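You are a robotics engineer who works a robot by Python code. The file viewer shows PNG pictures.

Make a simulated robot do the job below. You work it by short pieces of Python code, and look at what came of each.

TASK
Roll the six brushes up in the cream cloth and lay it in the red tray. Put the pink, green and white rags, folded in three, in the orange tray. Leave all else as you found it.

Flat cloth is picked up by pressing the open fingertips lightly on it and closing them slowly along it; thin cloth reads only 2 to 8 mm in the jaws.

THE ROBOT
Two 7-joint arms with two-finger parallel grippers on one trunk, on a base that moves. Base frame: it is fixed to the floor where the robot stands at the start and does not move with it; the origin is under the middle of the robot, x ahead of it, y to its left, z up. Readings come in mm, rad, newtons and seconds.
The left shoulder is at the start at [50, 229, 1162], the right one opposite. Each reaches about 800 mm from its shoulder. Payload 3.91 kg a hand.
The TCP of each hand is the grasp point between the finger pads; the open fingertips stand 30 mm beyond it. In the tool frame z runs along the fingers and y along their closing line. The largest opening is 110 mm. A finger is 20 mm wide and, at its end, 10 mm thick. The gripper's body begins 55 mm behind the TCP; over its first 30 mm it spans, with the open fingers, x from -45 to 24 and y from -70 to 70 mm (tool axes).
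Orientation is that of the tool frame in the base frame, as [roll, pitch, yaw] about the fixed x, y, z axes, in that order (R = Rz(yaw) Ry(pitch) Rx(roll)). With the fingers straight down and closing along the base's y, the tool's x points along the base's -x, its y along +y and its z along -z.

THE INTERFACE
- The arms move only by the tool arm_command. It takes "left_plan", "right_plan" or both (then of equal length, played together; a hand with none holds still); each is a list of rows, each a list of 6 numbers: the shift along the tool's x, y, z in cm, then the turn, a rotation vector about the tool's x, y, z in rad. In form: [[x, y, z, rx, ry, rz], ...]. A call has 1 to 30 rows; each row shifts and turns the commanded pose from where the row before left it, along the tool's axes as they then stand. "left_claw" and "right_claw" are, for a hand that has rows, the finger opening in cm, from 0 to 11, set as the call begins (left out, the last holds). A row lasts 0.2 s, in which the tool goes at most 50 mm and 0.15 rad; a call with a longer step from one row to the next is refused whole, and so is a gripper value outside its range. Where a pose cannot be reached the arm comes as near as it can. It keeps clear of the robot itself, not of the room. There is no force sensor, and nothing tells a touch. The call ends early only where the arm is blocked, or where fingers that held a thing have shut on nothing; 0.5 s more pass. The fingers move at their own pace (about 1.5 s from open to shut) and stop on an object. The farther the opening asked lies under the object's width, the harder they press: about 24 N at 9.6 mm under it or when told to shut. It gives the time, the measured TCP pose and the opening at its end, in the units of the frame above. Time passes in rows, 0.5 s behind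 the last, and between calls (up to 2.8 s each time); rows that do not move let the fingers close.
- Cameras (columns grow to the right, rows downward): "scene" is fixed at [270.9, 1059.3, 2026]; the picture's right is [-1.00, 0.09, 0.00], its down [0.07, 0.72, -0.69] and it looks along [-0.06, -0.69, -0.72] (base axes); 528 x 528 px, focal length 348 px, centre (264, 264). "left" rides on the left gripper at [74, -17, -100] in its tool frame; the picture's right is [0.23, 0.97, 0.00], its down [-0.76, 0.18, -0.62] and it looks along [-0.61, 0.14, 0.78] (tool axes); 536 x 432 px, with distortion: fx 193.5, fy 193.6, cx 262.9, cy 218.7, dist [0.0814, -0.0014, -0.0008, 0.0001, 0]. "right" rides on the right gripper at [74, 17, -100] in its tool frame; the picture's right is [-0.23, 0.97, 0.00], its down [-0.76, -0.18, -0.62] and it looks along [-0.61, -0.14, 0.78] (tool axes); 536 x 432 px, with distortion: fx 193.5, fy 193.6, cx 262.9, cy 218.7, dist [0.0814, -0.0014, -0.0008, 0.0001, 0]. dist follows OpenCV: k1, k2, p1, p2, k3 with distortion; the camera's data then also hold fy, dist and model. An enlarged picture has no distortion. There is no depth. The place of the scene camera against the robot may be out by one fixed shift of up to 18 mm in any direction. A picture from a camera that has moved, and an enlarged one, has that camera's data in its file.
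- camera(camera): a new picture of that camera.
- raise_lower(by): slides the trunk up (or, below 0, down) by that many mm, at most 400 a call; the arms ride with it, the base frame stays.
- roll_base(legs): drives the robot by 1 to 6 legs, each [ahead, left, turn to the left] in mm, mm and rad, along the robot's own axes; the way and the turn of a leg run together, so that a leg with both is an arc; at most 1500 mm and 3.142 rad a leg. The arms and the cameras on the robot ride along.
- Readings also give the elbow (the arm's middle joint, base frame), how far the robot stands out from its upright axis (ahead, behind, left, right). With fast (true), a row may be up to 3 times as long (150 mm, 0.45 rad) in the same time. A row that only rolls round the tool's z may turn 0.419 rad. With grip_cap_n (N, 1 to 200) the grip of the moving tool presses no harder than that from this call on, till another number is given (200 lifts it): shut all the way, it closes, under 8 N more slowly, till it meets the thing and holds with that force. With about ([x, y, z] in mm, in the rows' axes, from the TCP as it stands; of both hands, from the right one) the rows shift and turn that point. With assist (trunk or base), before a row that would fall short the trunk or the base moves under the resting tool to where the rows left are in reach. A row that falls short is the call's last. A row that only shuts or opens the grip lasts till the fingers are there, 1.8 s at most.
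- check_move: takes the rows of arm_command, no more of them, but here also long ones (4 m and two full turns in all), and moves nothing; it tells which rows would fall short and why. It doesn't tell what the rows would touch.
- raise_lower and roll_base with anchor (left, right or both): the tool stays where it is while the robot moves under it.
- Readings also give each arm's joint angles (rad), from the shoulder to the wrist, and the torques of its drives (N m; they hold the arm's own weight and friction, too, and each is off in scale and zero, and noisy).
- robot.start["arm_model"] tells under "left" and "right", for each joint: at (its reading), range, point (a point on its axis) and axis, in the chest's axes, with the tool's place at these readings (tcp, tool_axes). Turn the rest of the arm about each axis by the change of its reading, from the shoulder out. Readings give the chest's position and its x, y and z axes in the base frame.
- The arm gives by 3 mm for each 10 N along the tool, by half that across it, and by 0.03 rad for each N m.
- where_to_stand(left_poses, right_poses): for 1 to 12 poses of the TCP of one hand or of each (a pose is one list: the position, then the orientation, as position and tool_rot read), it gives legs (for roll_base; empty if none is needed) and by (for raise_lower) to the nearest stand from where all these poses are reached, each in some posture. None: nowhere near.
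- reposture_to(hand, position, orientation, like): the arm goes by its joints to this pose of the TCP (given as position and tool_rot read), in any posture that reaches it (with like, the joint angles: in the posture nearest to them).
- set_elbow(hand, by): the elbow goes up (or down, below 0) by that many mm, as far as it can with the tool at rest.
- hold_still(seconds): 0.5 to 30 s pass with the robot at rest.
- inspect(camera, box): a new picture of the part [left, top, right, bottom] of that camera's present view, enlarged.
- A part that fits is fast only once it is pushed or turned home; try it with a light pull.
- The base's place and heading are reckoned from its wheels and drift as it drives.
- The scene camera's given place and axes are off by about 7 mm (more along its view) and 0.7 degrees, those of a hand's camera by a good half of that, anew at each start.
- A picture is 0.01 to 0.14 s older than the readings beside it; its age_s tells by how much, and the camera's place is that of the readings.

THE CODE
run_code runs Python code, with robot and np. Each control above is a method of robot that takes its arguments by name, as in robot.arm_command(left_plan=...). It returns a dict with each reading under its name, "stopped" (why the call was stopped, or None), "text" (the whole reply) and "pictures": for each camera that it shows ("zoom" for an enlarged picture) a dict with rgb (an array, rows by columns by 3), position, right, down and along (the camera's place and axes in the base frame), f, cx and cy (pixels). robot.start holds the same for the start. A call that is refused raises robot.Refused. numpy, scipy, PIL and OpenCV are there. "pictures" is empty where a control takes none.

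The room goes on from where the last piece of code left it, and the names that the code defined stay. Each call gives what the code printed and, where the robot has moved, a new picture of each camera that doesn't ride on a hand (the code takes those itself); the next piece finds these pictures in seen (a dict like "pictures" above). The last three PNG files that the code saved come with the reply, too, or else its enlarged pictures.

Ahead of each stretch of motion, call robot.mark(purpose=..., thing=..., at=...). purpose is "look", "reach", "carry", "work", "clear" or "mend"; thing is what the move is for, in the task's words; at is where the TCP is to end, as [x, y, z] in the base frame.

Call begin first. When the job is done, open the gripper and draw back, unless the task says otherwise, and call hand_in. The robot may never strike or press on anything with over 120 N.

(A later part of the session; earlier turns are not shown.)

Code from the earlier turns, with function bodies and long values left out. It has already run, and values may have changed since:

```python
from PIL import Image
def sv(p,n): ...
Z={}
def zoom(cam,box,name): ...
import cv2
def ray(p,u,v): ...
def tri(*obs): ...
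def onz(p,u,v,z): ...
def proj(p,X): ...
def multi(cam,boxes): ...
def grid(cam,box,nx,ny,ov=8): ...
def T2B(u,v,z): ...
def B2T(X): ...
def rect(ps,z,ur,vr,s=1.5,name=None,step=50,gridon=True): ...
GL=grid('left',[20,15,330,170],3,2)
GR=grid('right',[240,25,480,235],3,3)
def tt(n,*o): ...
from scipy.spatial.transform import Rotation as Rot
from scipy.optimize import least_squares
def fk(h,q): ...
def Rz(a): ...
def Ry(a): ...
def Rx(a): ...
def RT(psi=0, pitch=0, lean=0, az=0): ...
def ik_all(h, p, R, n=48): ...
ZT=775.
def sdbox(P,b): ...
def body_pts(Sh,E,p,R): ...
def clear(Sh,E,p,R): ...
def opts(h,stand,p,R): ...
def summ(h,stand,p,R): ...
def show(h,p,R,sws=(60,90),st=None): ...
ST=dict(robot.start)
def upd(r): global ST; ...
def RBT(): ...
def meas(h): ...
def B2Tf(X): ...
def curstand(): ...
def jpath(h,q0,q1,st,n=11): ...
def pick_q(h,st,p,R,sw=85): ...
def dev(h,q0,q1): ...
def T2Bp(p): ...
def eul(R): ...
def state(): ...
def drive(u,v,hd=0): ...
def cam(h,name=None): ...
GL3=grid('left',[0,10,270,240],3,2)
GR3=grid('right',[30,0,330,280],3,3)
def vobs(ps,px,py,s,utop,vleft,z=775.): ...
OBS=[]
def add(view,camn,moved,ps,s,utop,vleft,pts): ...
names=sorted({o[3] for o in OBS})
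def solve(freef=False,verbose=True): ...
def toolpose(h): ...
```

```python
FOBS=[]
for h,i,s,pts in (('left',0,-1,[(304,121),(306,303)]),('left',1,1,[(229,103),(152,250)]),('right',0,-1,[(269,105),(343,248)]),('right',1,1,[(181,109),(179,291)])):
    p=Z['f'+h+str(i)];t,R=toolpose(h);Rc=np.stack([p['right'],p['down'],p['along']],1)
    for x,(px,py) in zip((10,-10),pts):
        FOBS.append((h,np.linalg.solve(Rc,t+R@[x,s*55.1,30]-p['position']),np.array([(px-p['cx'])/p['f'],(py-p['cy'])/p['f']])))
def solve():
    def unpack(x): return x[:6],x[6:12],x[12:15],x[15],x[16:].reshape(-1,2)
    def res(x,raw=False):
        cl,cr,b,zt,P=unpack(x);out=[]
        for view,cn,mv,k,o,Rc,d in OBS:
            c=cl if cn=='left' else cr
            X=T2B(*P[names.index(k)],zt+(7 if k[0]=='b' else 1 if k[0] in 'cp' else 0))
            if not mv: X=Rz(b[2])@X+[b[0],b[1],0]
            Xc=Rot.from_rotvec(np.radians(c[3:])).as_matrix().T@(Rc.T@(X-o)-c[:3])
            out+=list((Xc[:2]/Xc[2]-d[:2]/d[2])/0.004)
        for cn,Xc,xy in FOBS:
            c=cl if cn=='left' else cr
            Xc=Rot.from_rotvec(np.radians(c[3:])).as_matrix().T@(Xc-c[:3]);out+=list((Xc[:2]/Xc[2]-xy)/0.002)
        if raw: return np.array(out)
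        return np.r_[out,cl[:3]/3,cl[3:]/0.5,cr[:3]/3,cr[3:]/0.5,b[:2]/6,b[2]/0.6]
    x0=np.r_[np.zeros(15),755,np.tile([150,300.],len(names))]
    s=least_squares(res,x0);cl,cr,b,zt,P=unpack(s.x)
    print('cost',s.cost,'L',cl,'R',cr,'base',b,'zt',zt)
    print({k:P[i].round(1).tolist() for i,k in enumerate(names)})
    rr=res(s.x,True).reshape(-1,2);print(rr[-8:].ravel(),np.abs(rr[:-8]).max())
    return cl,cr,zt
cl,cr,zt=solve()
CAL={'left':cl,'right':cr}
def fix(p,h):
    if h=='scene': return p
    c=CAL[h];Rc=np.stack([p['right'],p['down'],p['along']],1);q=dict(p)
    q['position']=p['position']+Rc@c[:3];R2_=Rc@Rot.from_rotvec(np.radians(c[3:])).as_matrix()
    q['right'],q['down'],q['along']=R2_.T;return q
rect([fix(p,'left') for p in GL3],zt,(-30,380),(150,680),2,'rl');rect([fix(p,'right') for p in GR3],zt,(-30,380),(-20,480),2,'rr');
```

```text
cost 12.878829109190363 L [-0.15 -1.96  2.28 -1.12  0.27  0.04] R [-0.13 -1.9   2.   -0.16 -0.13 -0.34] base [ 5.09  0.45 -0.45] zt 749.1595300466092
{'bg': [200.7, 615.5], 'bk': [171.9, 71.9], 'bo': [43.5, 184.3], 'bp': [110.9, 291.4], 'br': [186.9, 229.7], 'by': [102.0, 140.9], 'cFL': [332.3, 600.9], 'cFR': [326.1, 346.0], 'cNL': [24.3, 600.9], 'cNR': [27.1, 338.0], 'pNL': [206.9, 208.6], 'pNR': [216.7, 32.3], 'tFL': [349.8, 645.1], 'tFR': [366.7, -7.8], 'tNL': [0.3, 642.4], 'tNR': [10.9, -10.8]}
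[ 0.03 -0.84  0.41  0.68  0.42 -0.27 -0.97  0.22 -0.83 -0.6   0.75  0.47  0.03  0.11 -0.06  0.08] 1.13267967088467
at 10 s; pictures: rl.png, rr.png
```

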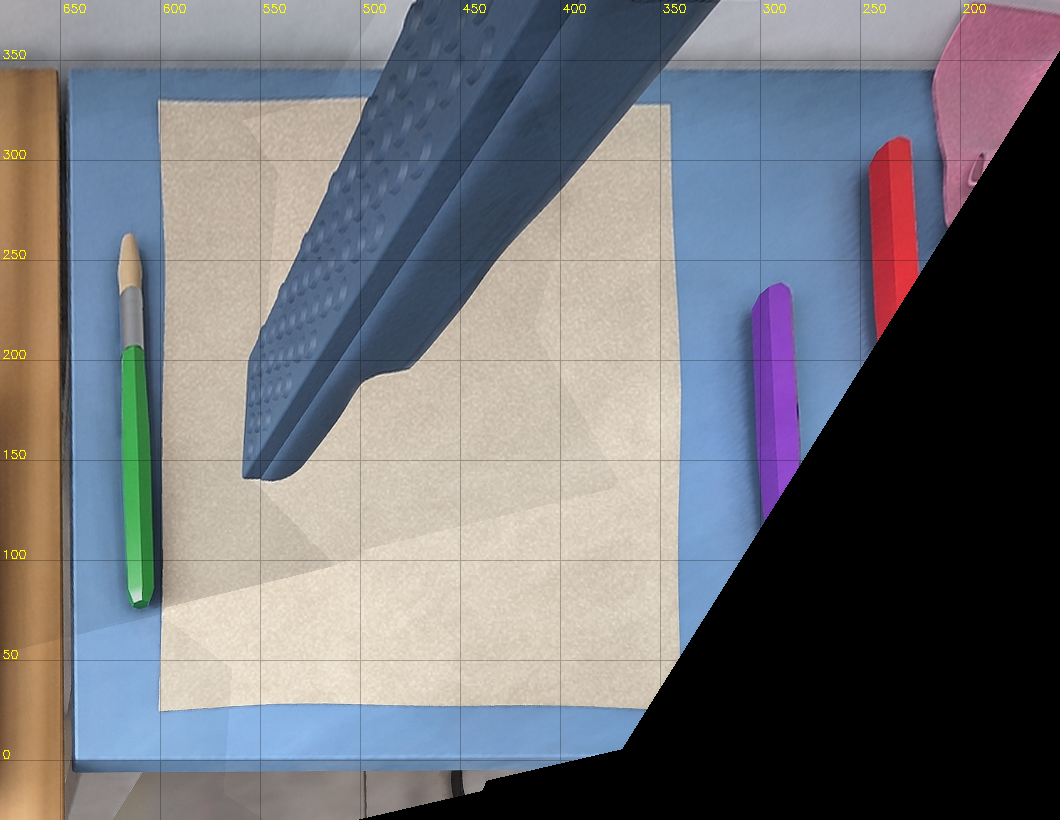

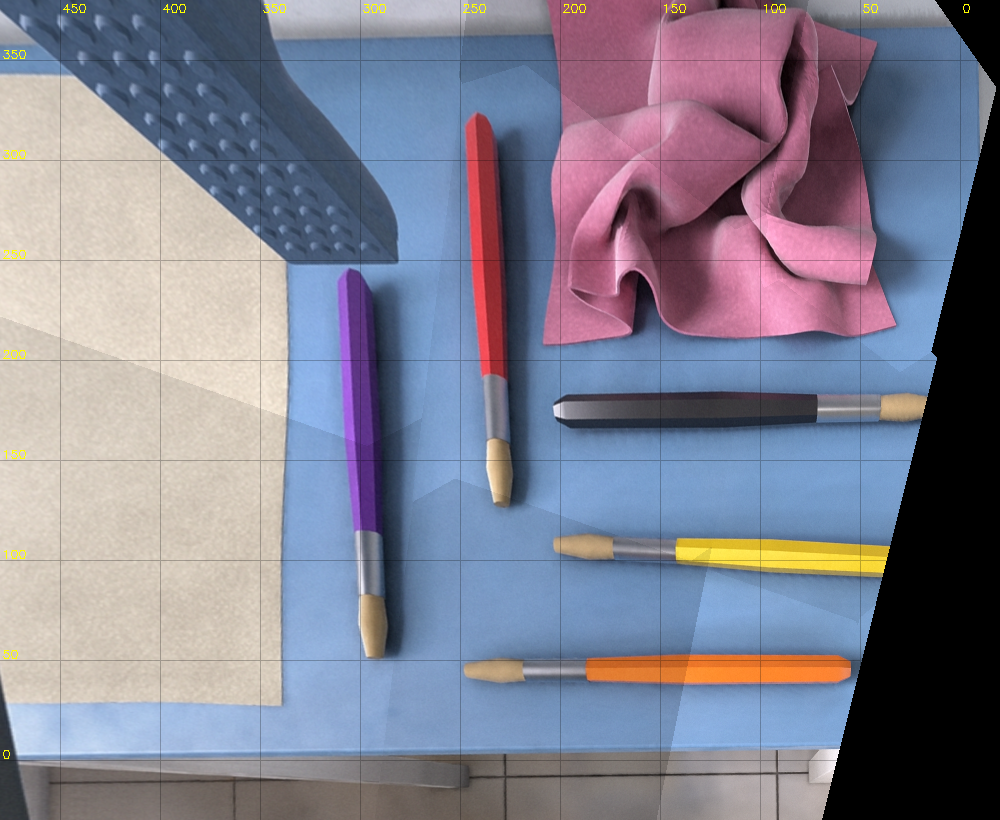

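```python
FOBS=[]
for h,i,s,pts in (('left',0,-1,[(304,121),(306,303)]),('left',1,1,[(229,103),(152,250)]),('right',0,-1,[(269,105),(343,248)]),('right',1,1,[(181,109),(179,291)])):
    p=Z['f'+h+str(i)];t,R=toolpose(h);Rc=np.stack([p['right'],p['down'],p['along']],1)
    for x,(px,py) in zip((10,-10),pts):
        FOBS.append((h,np.linalg.solve(Rc,t+R@[x,s*55.1,27.5]-p['position']),np.array([(px-p['cx'])/p['f'],(py-p['cy'])/p['f']])))
cl,cr,zt=solve();CAL={'left':cl,'right':cr}
ZT=750.
BOX={'shelf':([143,-120,1108],[375,772,1145]),'red':([146,388,1144],[222,730,1168]),'orange':([221,388,1144],[372,730,1183]),
     'table':([0,-8,ZT-30],[355,645,ZT]),'wood':([-600,648,ZT-30],[355,1300,ZT+15]),'wall':([372,-2000,0],[500,2000,3000])}
from scipy.spatial.transform import Slerp
from scipy.interpolate import PchipInterpolator
CMD={h:meas(h) for h in('left','right')}
def rv(Ra,Rb): return Rot.from_matrix(Ra.T@Rb).as_rotvec()
def dense(h,wps,rad=25):
    # wps: list of (p,R) or (p,R,speed mm/row); corners rounded; returns dense P, R, cumulative 'time' in rows
    P=[CMD[h][0]]+[np.array(w[0],float) for w in wps];Rs=[CMD[h][1]]+[w[1] for w in wps];sp=[w[2] if len(w)>2 else 44 for w in wps]
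    dur=[max(np.linalg.norm(P[i+1]-P[i])/sp[i],np.linalg.norm(rv(Rs[i],Rs[i+1]))/(0.135*min(1,sp[i]/25)),1e-3) for i in range(len(wps))]
    return np.array(P),Rs,np.r_[0,np.cumsum(dur)]
def sample(P,Rs,T,n,smooth=0.6):
    ts=np.linspace(0,T[-1],n+1)[1:];sl=Slerp(T,Rot.from_matrix(np.array(Rs)));out=[]
    for t in ts:
        w=min(smooth,t,T[-1]-t);tt_=np.linspace(t-w,t+w,9)
        out.append((np.array([np.interp(tt_,T,P[:,k]).mean() for k in range(3)]),sl(min(t,T[-1])).as_matrix()))
    return out
def plan(left=None,right=None,n=None,sync=True,smooth=0.6):
    D={h:dense(h,w) for h,w in(('left',left),('right',right)) if w}
    if sync and len(D)==2 and len(left)==len(right):
        T=np.r_[0,np.cumsum(np.maximum(np.diff(D['left'][2]),np.diff(D['right'][2])))];D={h:(d[0],d[1],T) for h,d in D.items()}
    n=max(n or 1,int(np.ceil(max(d[2][-1] for d in D.values())-1e-6)))
    return {h:sample(*d,n,smooth) for h,d in D.items()}
def rows(h,seq,start=None):
    p,R=start or CMD[h];out=[]
    for p1,R1 in seq:
        out.append([float(x) for x in np.r_[R.T@(p1-p)/10,rv(R,R1)]]);p,R=p1,R1
    return out
def precheck(pl,st=None):
    st=st or curstand()
    for h,seq in pl.items():
        q=np.array(ST[h+'_joint angles']);worst=(1e9,);mm=9
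        for i,(p,R) in enumerate(seq):
            o=opts(h,st,p,R)
            if not o: print(h,'row',i,'unreachable',p.round());mm=-1;break
            x=min(o,key=lambda x:np.sum((x[1]-q)**2)-0.05*min(x[3],0.3));q=x[1];mm=min(mm,x[3])
            if x[4]<worst[0]: worst=(round(x[4]),x[5],i,round(x[0]))
        print(h,len(seq),'rows; min clearance',worst,'min margin %.2f'%mm,'end q',q)
def run(pl,claw={},quiet=False,**kw):
    n=len(next(iter(pl.values())))
    for a in range(0,n,30):
        args=dict(kw)
        for h,seq in pl.items():
            args[h+'_plan']=rows(h,seq[a:a+30])
            if h in claw and a==0: args[h+'_claw']=claw[h]/10
        r=upd(robot.arm_command(**args))
        for h,seq in pl.items(): CMD[h]=seq[a:a+30][-1]
        if r['stopped']: 
            print('STOPPED',r['stopped']);print(r['text'][:600]);break
    if not quiet: rep(pl.keys())
    return r
def rep(hs=('left','right')):
    for h in hs:
        p,R=meas(h);print(' t%.1f'%ST['clock'],h,p.round(1),'err',(p-CMD[h][0]).round(1),np.degrees(CMD[h][1]@rv(CMD[h][1],R)).round(1),'w',ST[h+'_gripper_width'],'q',np.array(ST[h+'_joint angles']),'Ez',round(ST[h+'_elbow'][2]),'zc',round(ST['chest position'][2]))
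def go(left=None,right=None,claw={},n=None,check=True,smooth=0.6,**kw):
    pl=plan(left,right,n,smooth=smooth)
    if check: precheck(pl)
    return run(pl,claw,**kw)
def grip(claw,n=1,**kw):
    return run({h:[CMD[h]]*n for h in claw},claw,**kw)
def mark(purpose,thing,p): robot.mark(purpose=purpose,thing=thing,at=T2Bp(np.array(p,float)).round(1).tolist())
def tip(p,R,L=30): return (np.array(p,float)-R[:,2]*L,R)
def view(h,ur,vr,z=None,s=2,name=None,step=50):
    # zoomed, calibrated top view of a table region
    z=ZT if z is None else z
    p=fix(robot.camera(camera=h)['pictures'][h],h)
    G=np.array([T2B(u,v,z) for u in np.linspace(*ur,9) for v in np.linspace(*vr,9)]);G=G[(G-p['position'])@p['along']>20];px=proj(p,G)
    W,H=(528,528) if h=='scene' else (536,432)
    l,t=np.clip(px.min(0)-4,0,[W-20,H-20]);r_,b=np.clip(px.max(0)+4,20,[W,H if h=='scene' else 310])
    nx=int(np.clip(np.ceil((r_-l)/140),1,4));ny=int(np.clip(np.ceil((b-t)/110),1,3))
    ps=[fix(q,h) for q in grid(h,[l,t,r_,b],nx,ny)]
    raw=rect(ps,z,ur,vr,s,name or 'v'+h,step);VW[name or 'v'+h]=(ps,z,ur,vr,s,raw);return ps
VW={}
pl=plan(left=[([160,613,860],RT(0,10))],right=[([45,152,860],RT(90,0))]);precheck(pl)
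print(robot.check_move(left_plan=rows('left',pl['left']),right_plan=rows('right',pl['right']))['text'])
```

```text
cost 12.026247005328818 L [-0.14 -0.45  0.35 -1.13  0.27  0.04] R [-0.12 -0.39  0.07 -0.18 -0.13 -0.34] base [ 5.71  0.43 -0.44] zt 751.6817661430202
{'bg': [200.3, 615.5], 'bk': [171.4, 72.0], 'bo': [43.0, 184.4], 'bp': [110.5, 291.5], 'br': [186.4, 229.7], 'by': [101.6, 141.0], 'cFL': [331.9, 600.9], 'cFR': [325.8, 345.9], 'cNL': [23.9, 600.9], 'cNR': [26.6, 338.0], 'pNL': [206.4, 208.6], 'pNR': [216.2, 32.4], 'tFL': [349.4, 645.1], 'tFR': [366.1, -7.7], 'tNL': [-0.1, 642.4], 'tNR': [10.5, -10.8]}
[-0.02 -0.83  0.37  0.69  0.47 -0.25 -0.93  0.24 -0.87 -0.57  0.72  0.49  0.07  0.11 -0.02  0.08] 1.1275122445656478
left 5 rows; min clearance (2, 'shelf', 3, 60) min margin 0.15 end q [ 0.8   0.69 -0.87  1.72  0.9  -1.64  0.75]
right 5 rows; min clearance (56, 'shelf', 4, 90) min margin 0.19 end q [ 1.23  1.03 -1.55  2.06  1.28 -1.41 -0.52]
every row is in reach
at 10 s; pictures: scene
```

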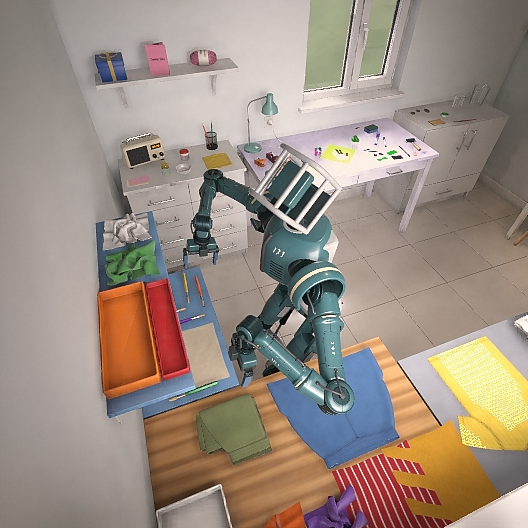

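```python
mark('reach','green and orange brushes',[168,613,825])
go(left=[([70,645,860],RT(0,6)),([168,613,825],RT(2,0))],right=[([35,158,880],RT(90,3)),([44,150,825],RT(90,0))],claw={'left':34,'right':36})
cam('left','l1');
view('left',(0,350),(440,680),ZT+7,2.5);view('right',(-10,230),(0,360),ZT+7,2.5);
```

```text
left 6 rows; min clearance (24, 'shelf', 4, 60) min margin 0.20 end q [ 0.85  0.6  -0.93  1.48  0.98 -1.67  0.69]
right 6 rows; min clearance (66, 'shelf', 3, 90) min margin 0.19 end q [ 1.13  1.01 -1.54  2.01  1.21 -1.36 -0.54]
 t12.1 left [167.9 611.8 824.9] err [-0.1 -1.2 -0.1] [-0.3 -0.   0. ] w 34.3 q [ 0.79  0.56 -0.83  1.48  0.91 -1.72  0.65] Ez 982 zc 1162
 t12.1 right [ 42.6 149.9 824.7] err [-1.4 -0.1 -0.3] [ 0.1 -0.1  0.1] w 36.4 q [ 1.27  1.01 -1.71  2.01  1.24 -1.28 -0.51] Ez 1105 zc 1162
at 12 s; pictures: scene, l1.png, vleft.png, vright.png
```

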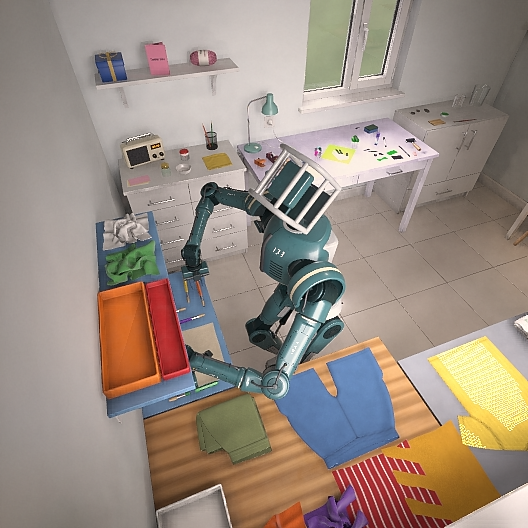

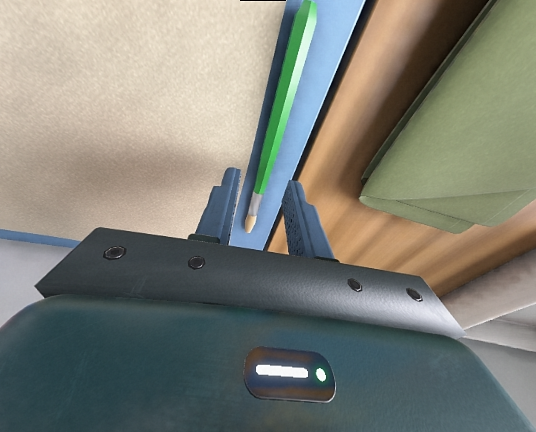

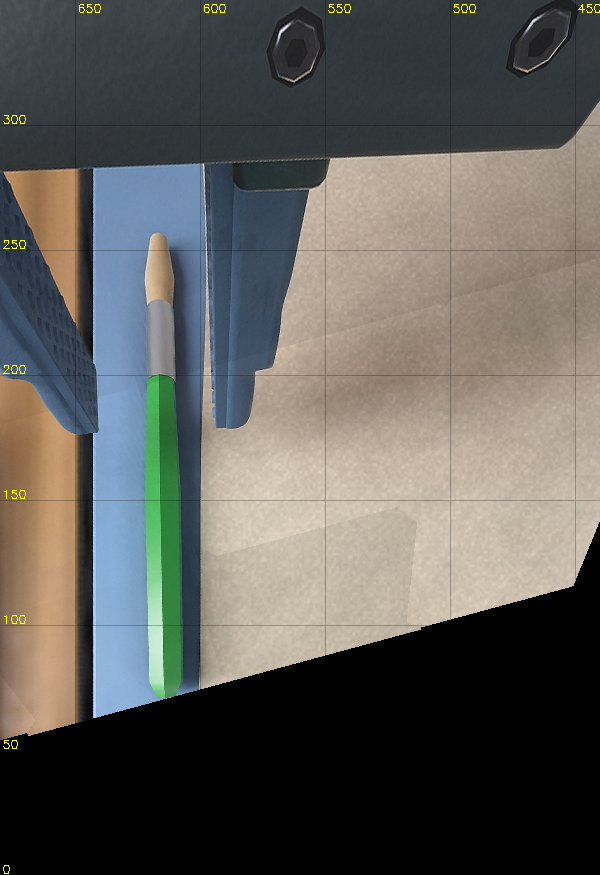

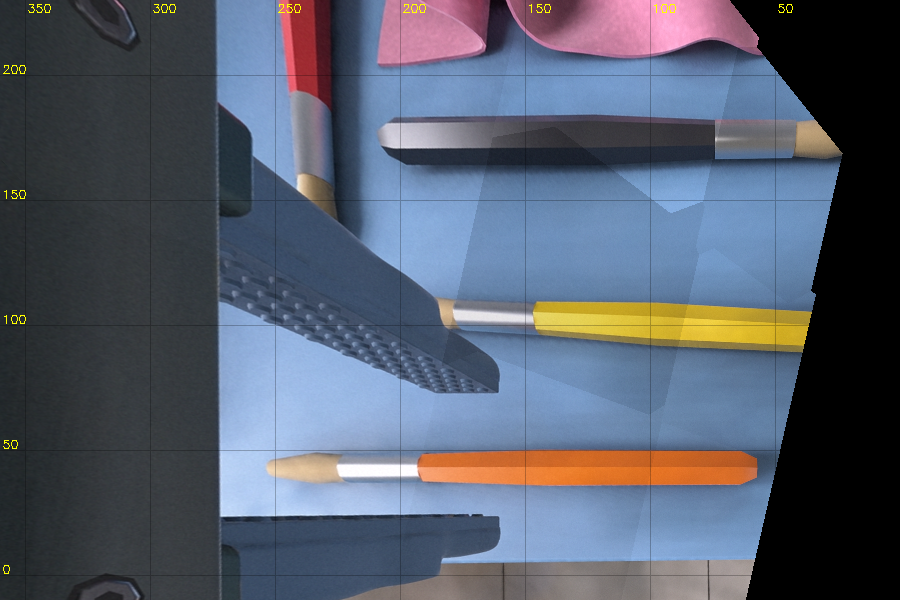

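```python
def add2(view,camn,name,pts):
    ps,z,ur,vr,s,raw=VW[name];p=ps[0];c=CAL[camn]
    R2_=np.stack([p['right'],p['down'],p['along']],1);Rc=R2_@Rot.from_rotvec(np.radians(c[3:])).as_matrix().T;o=p['position']-Rc@c[:3]
    for k,(x,y) in pts.items():
        d=np.linalg.solve(R2_,T2B(ur[1]-y/s,vr[1]-x/s,z)-p['position']);OBS.append((view,camn,1,k,o,Rc,d/np.linalg.norm(d)))
add2('E','left','vleft',dict(bg=(160,377),bgt=(158,234)))
add2('F','right','vright',dict(bo=(419,467),by=(535,315),bk=(715,139),pNL=(378,65),br=(314,99),bot=(268,467)))
add('A','left',0,GL,1.5,400,680,dict(bgt=(111,229),bot=(654,547)))
add('B','right',0,GR,1.5,400,680,dict(bgt=(112,212),bot=(659,536)))
add('C','left',1,GL3,2,380,680,dict(bgt=(127,309)))
add('D','right',1,GR3,2,380,480,dict(bot=(487,683)))
names=sorted({o[3] for o in OBS});views=sorted({o[0] for o in OBS})
def solve(sp=2,sr=0.2,ff=1e-4):
    nv=len(views)
    def unpack(x): return x[:6],x[6:12],x[12:15],x[15],x[16:20],x[20:20+6*nv].reshape(-1,6),x[20+6*nv:].reshape(-1,2)
    def res(x,raw=False):
        cl,cr,b,zt,fs,E,P=unpack(x);out=[]
        def pr(Xc,cn):
            xy=Xc[:2]/Xc[2];j=0 if cn=='left' else 2;return xy*(1+fs[j]+fs[j+1]*(xy@xy))
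        for view,cn,mv,k,o,Rc,d in OBS:
            e=E[views.index(view)];c=(cl if cn=='left' else cr)+e
            X=T2B(*P[names.index(k)],zt+(7 if k[0]=='b' else 1 if k[0] in 'cp' else 0))
            if not mv: X=Rz(b[2])@X+[b[0],b[1],0]
            Xc=Rot.from_rotvec(np.radians(c[3:])).as_matrix().T@(Rc.T@(X-o)-c[:3])
            out+=list((pr(Xc,cn)-d[:2]/d[2])/(0.003*(1+d[:2]@d[:2]/d[2]**2)**.5*(1.5 if k[0]=='b' else 1)))
        for cn,Xc,xy in FOBS:
            c=cl if cn=='left' else cr
            Xc=Rot.from_rotvec(np.radians(c[3:])).as_matrix().T@(Xc-c[:3]);out+=list((pr(Xc,cn)-xy)/0.003)
        if raw: return np.array(out)
        return np.r_[out,cl[:3]/3,cl[3:]/0.5,cr[:3]/3,cr[3:]/0.5,b[:2]/6,b[2]/0.6,fs/ff,(E[:,:3]/sp).ravel(),(E[:,3:]/sr).ravel()]
    x0=np.r_[np.zeros(15),755,np.zeros(4+6*nv),np.tile([150,300.],len(names))]
    s=least_squares(res,x0);cl,cr,b,zt,fs,E,P=unpack(s.x)
    print('cost',s.cost,'L',cl,'R',cr,'base',b,'zt %.1f +- %.1f'%(zt,np.sqrt(np.linalg.inv(s.jac.T@s.jac)[15,15])),'fs',fs*100)
    print({k:P[i].round(1).tolist() for i,k in enumerate(names)})
    for v_,e in zip(views,E):
        Rc=[o for o in OBS if o[0]==v_][0][5];print(v_,RBT().T@Rc@e[:3],RBT().T@Rc@e[3:])
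    return cl,cr,zt
solve();solve(ff=0.02);
```

```text
cost 11.716792797431014 L [ 0.41  0.21  0.34 -0.89  0.08 -0.  ] R [-0.12 -0.08  0.15 -0.05 -0.13 -0.37] base [ 4.1  -1.29 -0.35] zt 753.6 +- 2.1 fs [-0.  0.  0.  0.]
{'bg': [199.2, 614.8], 'bgt': [255.4, 615.6], 'bk': [169.2, 73.2], 'bo': [41.6, 186.3], 'bot': [41.7, 245.0], 'bp': [109.0, 291.5], 'br': [184.3, 229.3], 'by': [100.3, 142.3], 'cFL': [330.5, 599.7], 'cFR': [326.9, 343.8], 'cNL': [23.9, 600.4], 'cNR': [25.5, 337.9], 'pNL': [203.9, 208.8], 'pNR': [213.5, 34.3], 'tFL': [347.6, 643.7], 'tFR': [362.2, -5.4], 'tNL': [0.0, 642.0], 'tNR': [8.5, -9.9]}
A [-0.31  0.15 -0.63] [0.04 0.04 0.02]
B [-0.1   0.1   0.33] [-0.04  0.07 -0.01]
C [0.13 0.04 1.59] [-0.01 -0.17  0.03]
D [-0.33  1.36 -0.56] [0.07 0.06 0.02]
E [ 1.38 -0.54  0.94] [-0.01 -0.06 -0.01]
F [-0.78 -1.11 -1.68] [-0.04 -0.03  0.09]
cost 11.61405706083011 L [ 0.49  0.27  0.28 -0.87  0.06 -0.  ] R [-0.26 -0.03 -0.33 -0.03 -0.09 -0.36] base [ 4.44 -1.38 -0.35] zt 753.6 +- 2.3 fs [0.01 0.23 0.33 0.04]
{'bg': [199.1, 614.6], 'bgt': [255.2, 615.4], 'bk': [169.2, 73.5], 'bo': [41.7, 186.6], 'bot': [41.8, 245.2], 'bp': [108.9, 291.6], 'br': [184.0, 229.4], 'by': [100.4, 142.6], 'cFL': [330.3, 599.4], 'cFR': [326.7, 344.1], 'cNL': [24.0, 600.3], 'cNR': [25.5, 338.0], 'pNL': [203.6, 208.9], 'pNR': [213.3, 34.7], 'tFL': [347.4, 643.4], 'tFR': [361.7, -4.7], 'tNL': [0.1, 641.9], 'tNR': [9.0, -9.2]}
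A [-0.27  0.16 -0.55] [0.04 0.04 0.02]
B [-0.16  0.11  0.4 ] [-0.03  0.07 -0.01]
C [ 0.16 -0.01  1.54] [-0.01 -0.17  0.03]
D [-0.26  1.34 -0.54] [0.07 0.06 0.01]
E [ 1.29 -0.65  0.85] [-0.02 -0.06 -0.02]
F [-0.75 -0.95 -1.71] [-0.04 -0.03  0.09]
at 12 s; pictures: none, as the robot has not moved
```

```python
def tq(): print('  tq',{h:ST[h+'_joint torques'] for h in('left','right')})
tq()
mark('reach','green and orange brushes',[164,615.5,792])
go(left=[([164,615.5,792],RT(1,0),15)],right=[([43,152,792],RT(90,0),15)],claw={'left':28,'right':30},check=False);tq()
def ztip(h,name=None,half=45,dz=0):
    p=fix(robot.camera(camera=h)['pictures'][h],h);t,R=toolpose(h);c=proj(p,t+R@[0,0,30+dz])[0]
    q=fix(robot.inspect(camera=h,box=[int(c[0]-half*1.24),int(c[1]-half),int(c[0]+half*1.24),int(c[1]+half)])['pictures']['zoom'],h)
    Z[name or 'z'+h]=q;sv(q,(name or 'z'+h)+'.png');return q
ztip('left');ztip('right');
```

```text
tq {'left': [11.9, 3.34, 5.25, 3.64, -0.06, -0.08, 0.0], 'right': [12.42, 0.59, 3.78, 2.47, -0.18, 0.05, 0.12]}
 t13.2 left [164.3 614.8 791.9] err [ 0.3 -0.7 -0.1] [-0.3 -0.  -0.1] w 28.6 q [ 0.75  0.56 -0.85  1.44  0.88 -1.64  0.61] Ez 973 zc 1162
 t13.2 right [ 42.6 152.4 791.9] err [-0.4  0.4 -0.1] [ 0.1 -0.1  0.1] w 30.6 q [ 1.2   0.97 -1.74  1.96  1.19 -1.22 -0.51] Ez 1090 zc 1162
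  tq {'left': [11.66, 3.3, 5.08, 3.72, 0.04, -0.14, 0.0], 'right': [12.9, 1.93, 3.59, 3.45, -0.1, -0.07, 0.01]}
at 13 s; pictures: scene, zleft.png, zright.png
```

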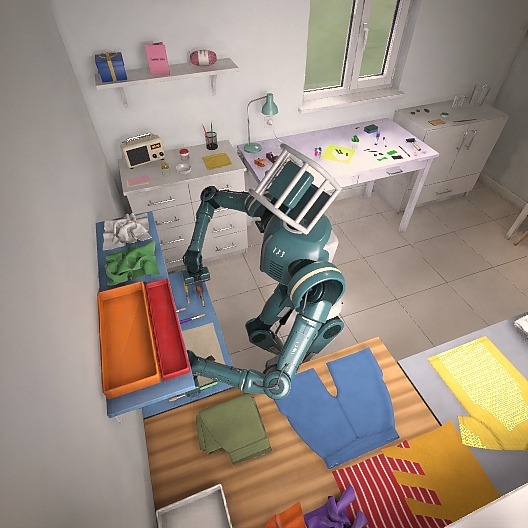

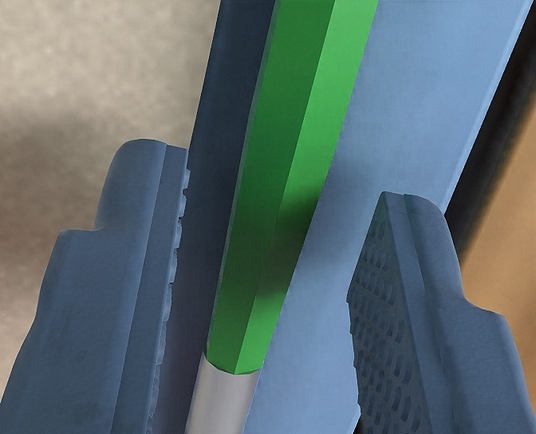

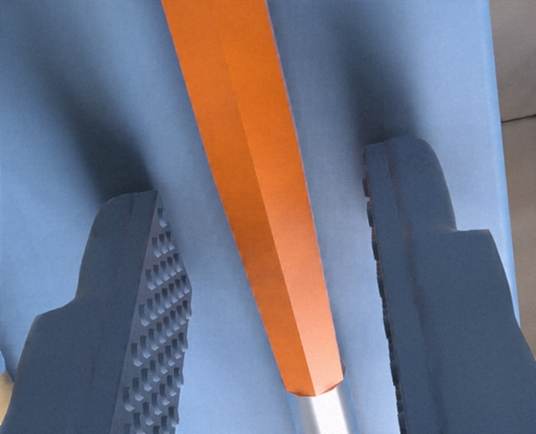

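```python
def vray(name,x,y):
    ps,z,ur,vr,s,raw=VW[name];X=T2B(ur[1]-y/s,vr[1]-x/s,z);q=proj(ps[0],X)[0];return (ps[0],q[0],q[1])
tt('green junction',vray('vleft',160,375),(Z['zleft'],235,375));tt('orange junction',vray('vright',418,467),(Z['zright'],313,396))
go(left=[([164,615.5,786],RT(1,0),6)],right=[([43,152,786],RT(90,0),6)],check=False);tq()
ztip('left');ztip('right');
```

```text
green junction [499.8 514.3 762.8] T [196.4 615.6 762.8] [0.4, 0.4]
orange junction [460.3  54.8 773.6] T [ 41.6 181.2 773.6] [0.2, 0.2]
 t13.9 left [163.8 615.1 786. ] err [-0.2 -0.4  0. ] [-0.3 -0.   0. ] w 28.6 q [ 0.74  0.56 -0.85  1.43  0.88 -1.63  0.61] Ez 971 zc 1162
 t13.9 right [ 42.7 152.2 788.3] err [-0.3  0.2  2.3] [-0.   0.   0.1] w 30.6 q [ 1.2   0.97 -1.74  1.94  1.18 -1.22 -0.51] Ez 1089 zc 1162
  tq {'left': [11.58, 2.45, 4.97, 3.3, -0.04, -0.07, -0.07], 'right': [10.98, 0.88, 2.81, 1.99, -0.14, 0.2, -0.01]}
at 14 s; pictures: scene, zleft.png, zright.png
```

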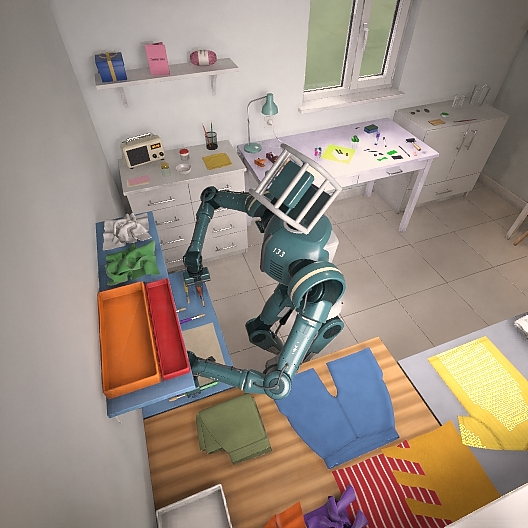

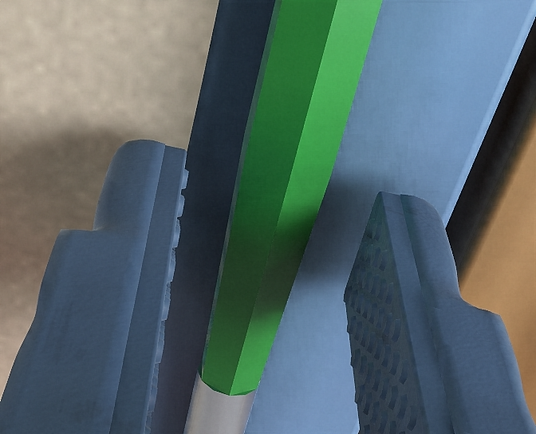

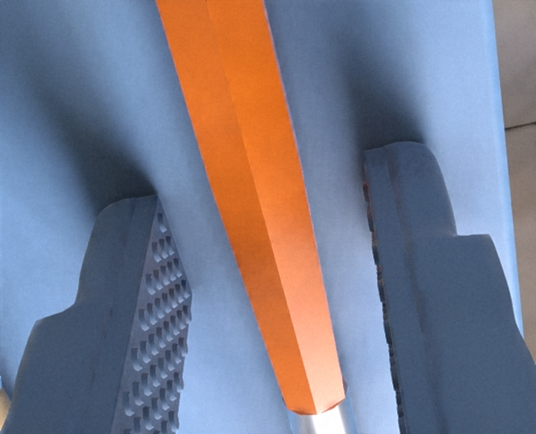

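```python
go(left=[([164,615.5,780],RT(1,0),6)],right=[([43,152,789.5],RT(90,0),6)],check=False);tq()
ztip('left');
```

```text
t14.4 left [164.6 614.9 780.6] err [ 0.6 -0.6  0.6] [-0.3 -0.   0. ] w 28.6 q [ 0.74  0.55 -0.86  1.41  0.87 -1.62  0.61] Ez 969 zc 1162
 t14.4 right [ 42.4 152.5 789.4] err [-0.6  0.5 -0.1] [ 0.  -0.1  0.1] w 30.6 q [ 1.2   0.97 -1.74  1.95  1.18 -1.22 -0.51] Ez 1089 zc 1162
  tq {'left': [11.18, 2.31, 4.66, 3.33, -0.08, -0.07, -0.09], 'right': [12.02, 1.89, 3.79, 3.55, -0.19, 0.04, 0.12]}
at 14 s; pictures: scene, zleft.png
```

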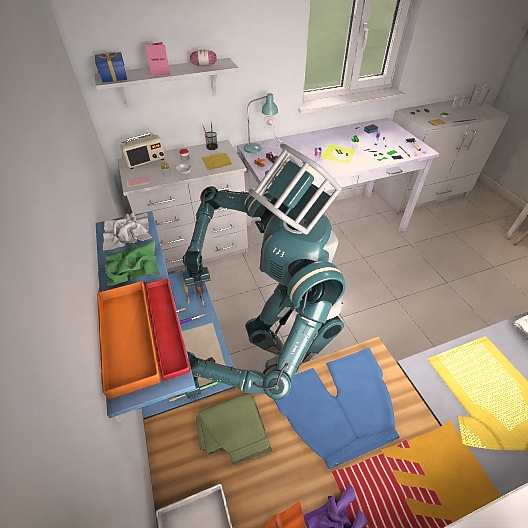

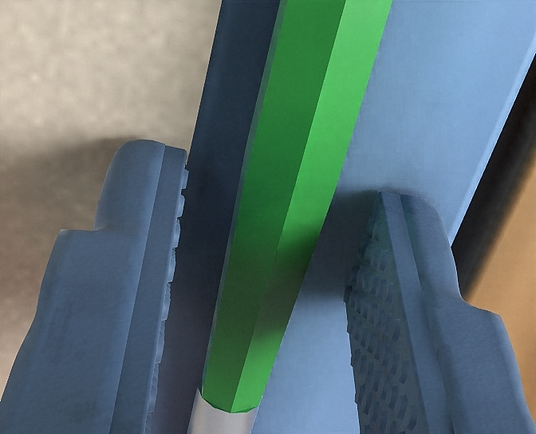

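```python
go(left=[([164,615.5,783],RT(1,0),6)],check=False,quiet=True)
grip({'left':4,'right':4})
mark('carry','green brush',[157,470,815])
go(left=[([164,613,815],RT(-3,0),25),([157,470,815],RT(-90,0))],right=[([43,152,825],RT(90,0),25),([70,230,830],RT(90,0))])
view('left',(0,350),(320,620),751,2.5);ztip('left');cam('right','r1');
```

```text
t16.0 left [164.9 615.  783.9] err [ 0.9 -0.5  0.9] [-0.3 -0.   0. ] w 13.3 q [ 0.74  0.55 -0.85  1.42  0.87 -1.62  0.61] Ez 970 zc 1162
 t16.0 right [ 42.4 152.4 789.4] err [-0.6  0.4 -0.1] [ 0.1 -0.1  0.1] w 13.3 q [ 1.2   0.97 -1.74  1.95  1.18 -1.22 -0.51] Ez 1089 zc 1162
left 13 rows; min clearance (45, 'shelf', 1, 55) min margin 0.30 end q [ 0.91  0.3  -1.07  1.39  0.9  -1.68 -0.68]
right 13 rows; min clearance (56, 'shelf', 12, 95) min margin 0.51 end q [ 1.36  0.74 -1.78  1.89  1.3  -1.29 -0.36]
 t19.0 left [158.4 469.5 815.7] err [ 1.4 -0.5  0.7] [-0.1 -0.  -0.1] w 13.3 q [ 0.97  0.32 -1.17  1.39  0.98 -1.63 -0.64] Ez 998 zc 1161
 t19.0 right [ 69.2 230.5 830. ] err [-0.8  0.5  0. ] [ 0.  -0.1  0.1] w 13.3 q [ 1.28  0.75 -1.68  1.9   1.26 -1.35 -0.37] Ez 1091 zc 1161
at 19 s; pictures: scene, vleft.png, zleft.png, r1.png
```

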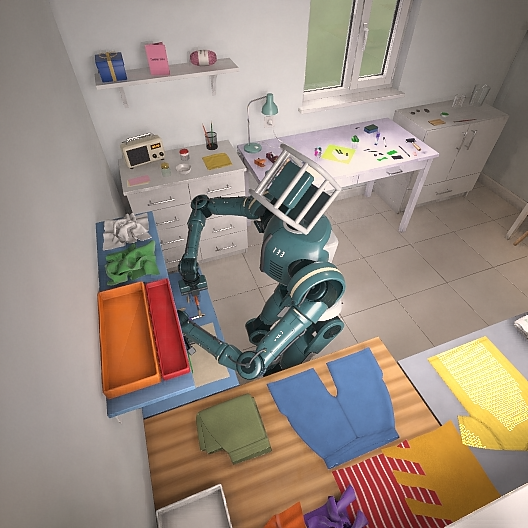

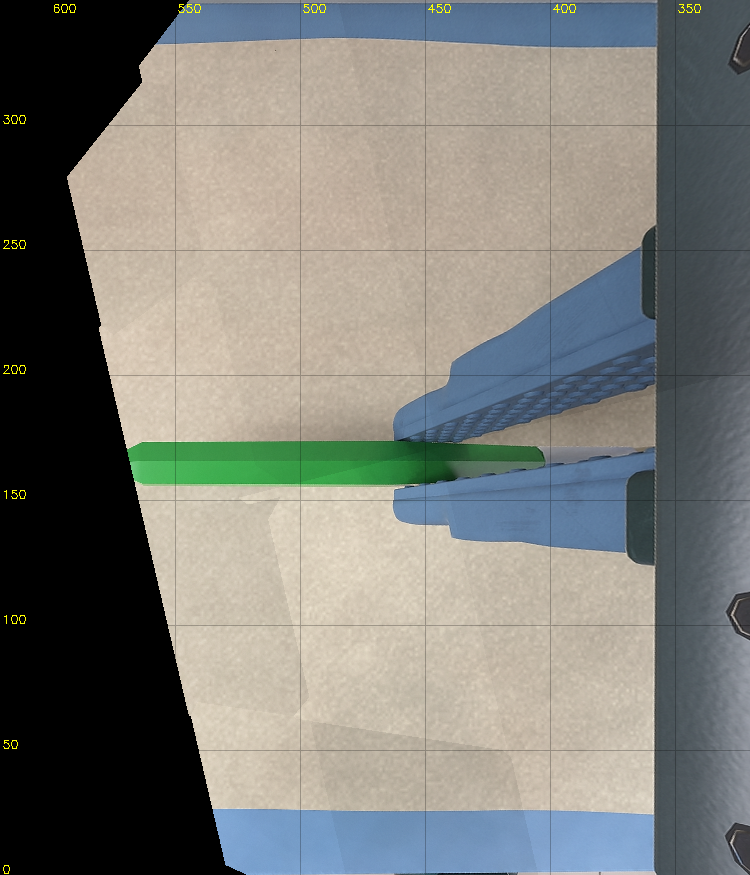

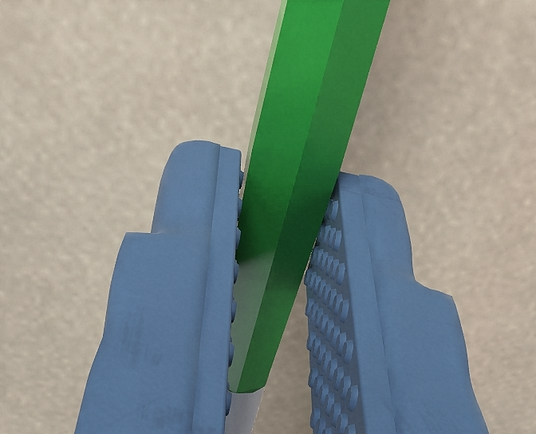

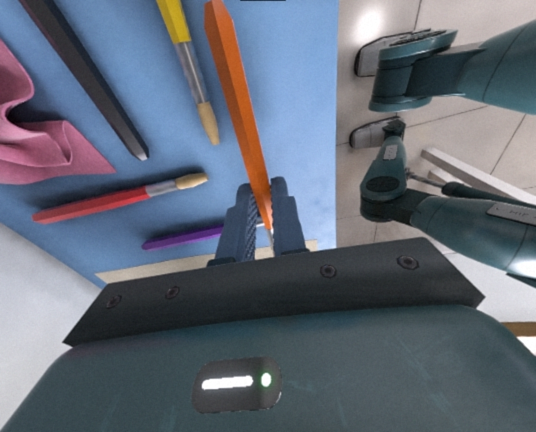

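```python
mark('carry','green brush',[157,470,785])
go(left=[([157,470,785],RT(-90,0),15)],check=False)
grip({'left':18},quiet=True)
mark('carry','orange brush',[131,470,820])
go(left=[([157,472,822],RT(-90,0),25),([140,660,850],RT(-90,0))],right=[([85,270,830],RT(90,0)),([131,470,822],RT(90,0))])
view('right',(0,350),(320,620),765,2.5);view('left',(0,350),(320,620),757,2.5);
```

```text
t19.8 left [157.7 469.1 786. ] err [ 0.7 -0.9  1. ] [-0.1  0.  -0. ] w 13.3 q [ 0.93  0.31 -1.19  1.33  0.95 -1.57 -0.66] Ez 988 zc 1161
left 7 rows; min clearance (10, 'shelf', 6, 60) min margin 0.26 end q [ 0.76  0.74 -0.79  1.64  1.01 -1.75 -0.95]
right 7 rows; min clearance (36, 'shelf', 6, 90) min margin 0.33 end q [ 1.33 -0.07 -1.74  1.11  1.42 -1.34 -0.35]
 t22.5 left [140.2 659.9 850.6] err [ 0.2 -0.1  0.6] [-0.2 -0.2  0.1] w 18.4 q [ 0.91  0.83 -1.03  1.64  1.15 -1.61 -0.88] Ez 1034 zc 1162
 t22.5 right [129.7 470.6 821.5] err [-1.3  0.6 -0.5] [ 0.2 -0.1  0.1] w 13.3 q [ 1.25 -0.06 -1.62  1.12  1.3  -1.41 -0.36] Ez 1065 zc 1162
at 22 s; pictures: scene, vright.png, vleft.png
```

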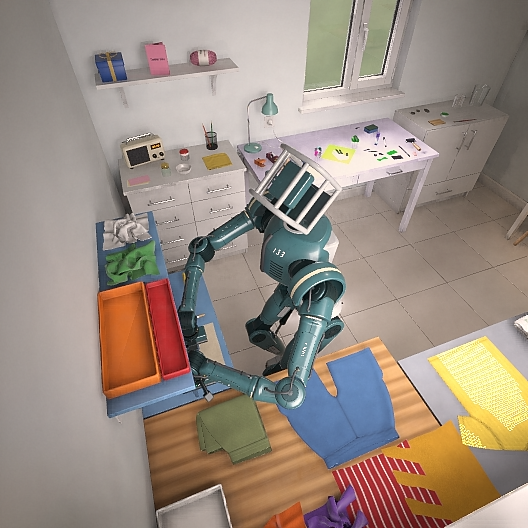

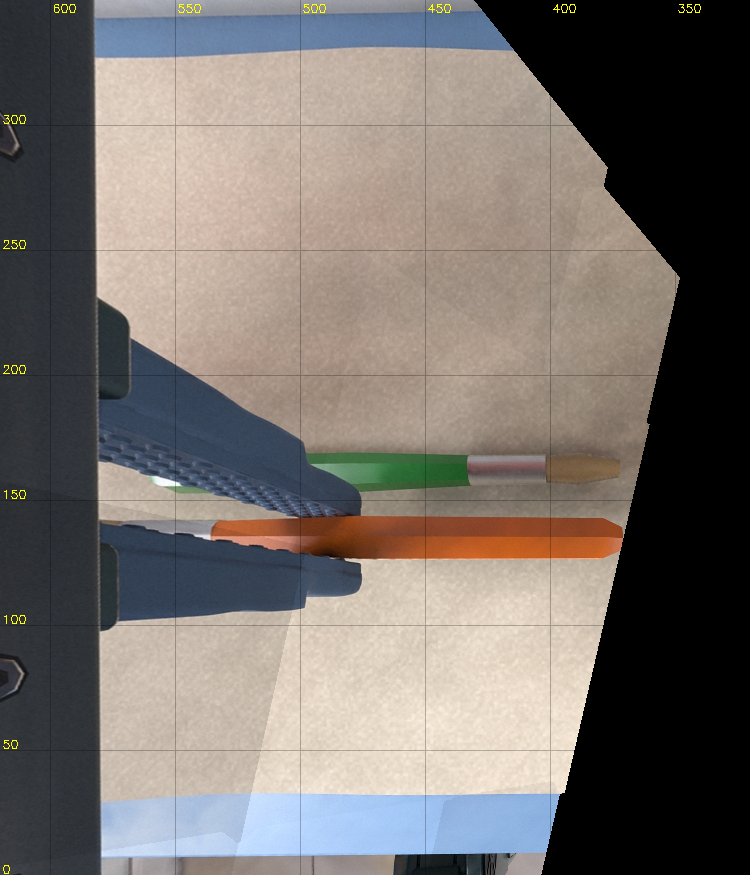

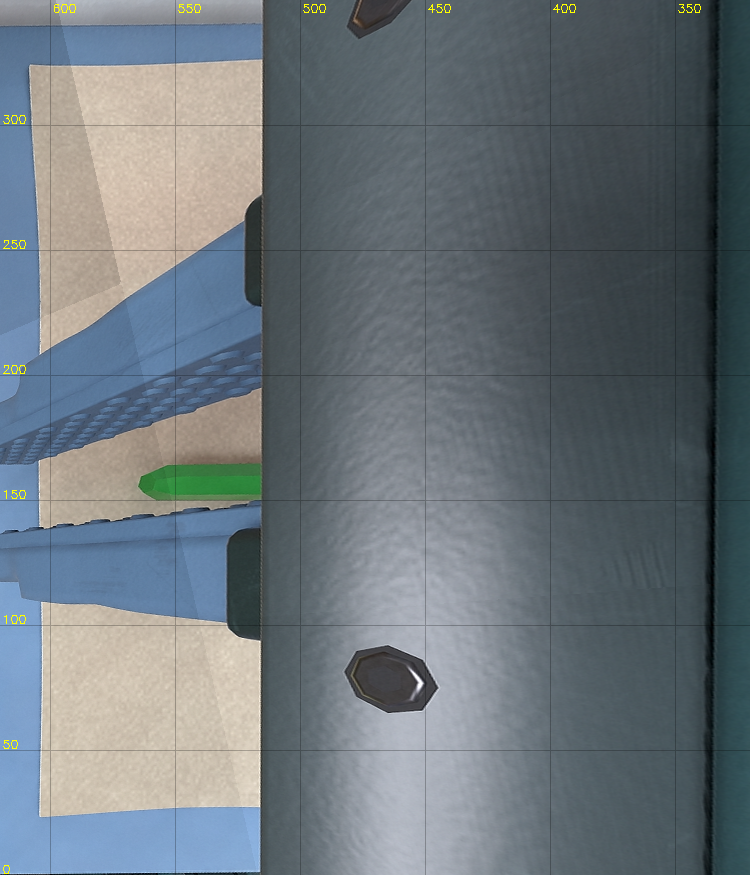

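```python
mark('carry','orange brush',[134,470,792.5])
go(right=[([134,470,792.5],RT(91,0),15)],check=False)
grip({'right':18},quiet=True)
mark('reach','yellow and purple brushes',[99,108,820])
go(right=[([134,468,830],RT(91,0),25),([100,250,835],RT(89,0)),([99,108,825],RT(87.5,0))],left=[([138,650,845],RT(-84,0)),([130,520,835],RT(-50,0)),([143,294,820],RT(3,0))])
view('right',(0,250),(0,250),765,2.5);view('left',(0,330),(150,600),757,2);
```

```text
t23.3 right [133.4 471.1 792.2] err [-0.6  1.1 -0.3] [-0.   0.1 -0. ] w 13.3 q [ 1.22 -0.09 -1.67  1.02  1.3  -1.35 -0.42] Ez 1055 zc 1161
left 14 rows; min clearance (13, 'shelf', 0, 70) min margin 0.25 end q [ 1.16 -0.15 -1.45  0.96  1.14 -1.49  1.16]
right 14 rows; min clearance (31, 'shelf', 2, 85) min margin 0.33 end q [ 1.02  0.99 -1.32  1.78  1.23 -1.42 -0.75]
 t27.2 left [143.3 293.6 822. ] err [ 0.3 -0.4  2. ] [-0.2 -0.   0.2] w 18.4 q [ 0.94 -0.23 -1.03  0.96  0.68 -1.68  1.01] Ez 995 zc 1162
 t27.2 right [ 98.4 108.5 824.3] err [-0.6  0.5 -0.7] [ 0.1 -0.1  0.3] w 18.4 q [ 1.25  1.   -1.64  1.78  1.33 -1.28 -0.71] Ez 1104 zc 1162
at 27 s; pictures: scene, vright.png, vleft.png
```

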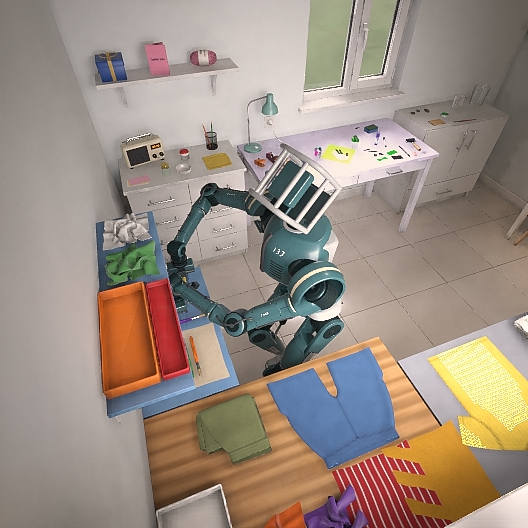

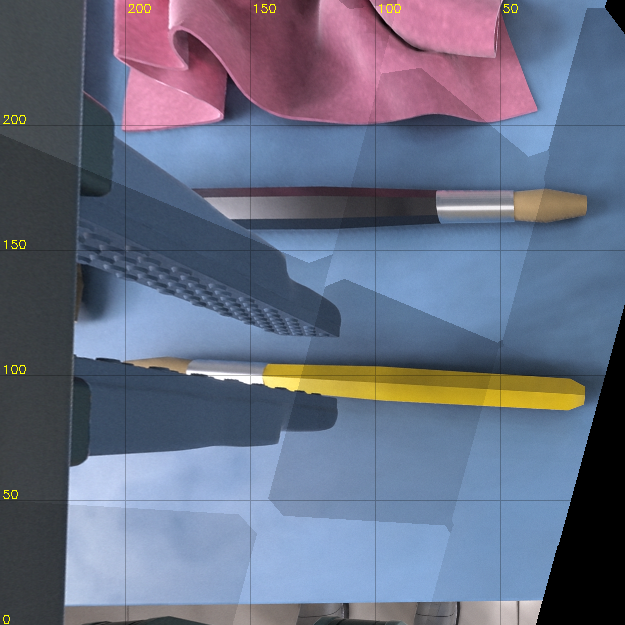

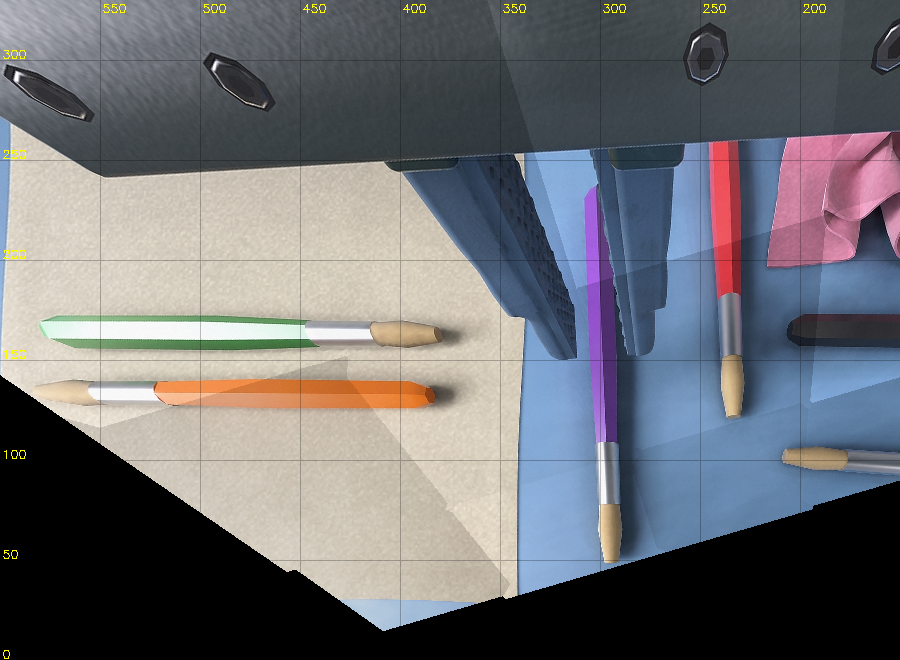

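```python
mark('reach','yellow and purple brushes',[143,298.3,783])
go(left=[([143,298.3,810],RT(2.2,0),15),([143,298.3,782.5],RT(2.2,0),15)],right=[([98,108,812],RT(86.6,0),15),([98,108,790],RT(86.6,0),15)],claw={'left':27,'right':27},check=False)
grip({'left':4,'right':4})
mark('carry','purple brush',[148,473,812])
go(left=[([143,301,815],RT(0,0),25),([147,473,815],RT(-90,0))],right=[([98,108,825],RT(87,0),25),([90,220,830],RT(90,0))])
view('left',(60,240),(340,600),758,4);
```

```text
t28.2 left [144.  298.1 784.2] err [ 1.  -0.2  1.7] [-0.2 -0.   0.1] w 27.2 q [ 0.91 -0.23 -1.07  0.89  0.68 -1.58  0.98] Ez 987 zc 1162
 t28.2 right [ 97.8 108.7 789.7] err [-0.2  0.7 -0.3] [-0.  -0.1  0.2] w 27.2 q [ 1.22  0.96 -1.7   1.72  1.3  -1.2  -0.69] Ez 1094 zc 1162
 t28.9 left [143.9 298.2 784.1] err [ 0.9 -0.1  1.6] [-0.2 -0.   0.1] w 13.9 q [ 0.91 -0.23 -1.07  0.89  0.68 -1.58  0.98] Ez 987 zc 1162
 t28.9 right [ 97.7 108.5 789.5] err [-0.3  0.5 -0.5] [-0.  -0.1  0.2] w 13.3 q [ 1.22  0.96 -1.7   1.72  1.3  -1.2  -0.69] Ez 1094 zc 1162
left 14 rows; min clearance (45, 'shelf', 1, 40) min margin 0.19 end q [ 0.74  0.22 -0.83  1.45  0.68 -1.82 -0.78]
right 14 rows; min clearance (45, 'shelf', 13, 95) min margin 0.69 end q [ 1.36  0.74 -1.76  1.82  1.33 -1.29 -0.44]
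 t32.3 left [147.2 473.  816.4] err [0.2 0.  1.4] [-0.3 -0.   0.2] w 13.9 q [ 0.99  0.36 -1.22  1.45  1.02 -1.61 -0.59] Ez 1004 zc 1162
 t32.3 right [ 89.5 220.  829.7] err [-0.5  0.  -0.3] [ 0.   0.3 -0.2] w 13.3 q [ 1.29  0.74 -1.67  1.82  1.29 -1.35 -0.45] Ez 1093 zc 1162
at 32 s; pictures: scene, vleft.png
```

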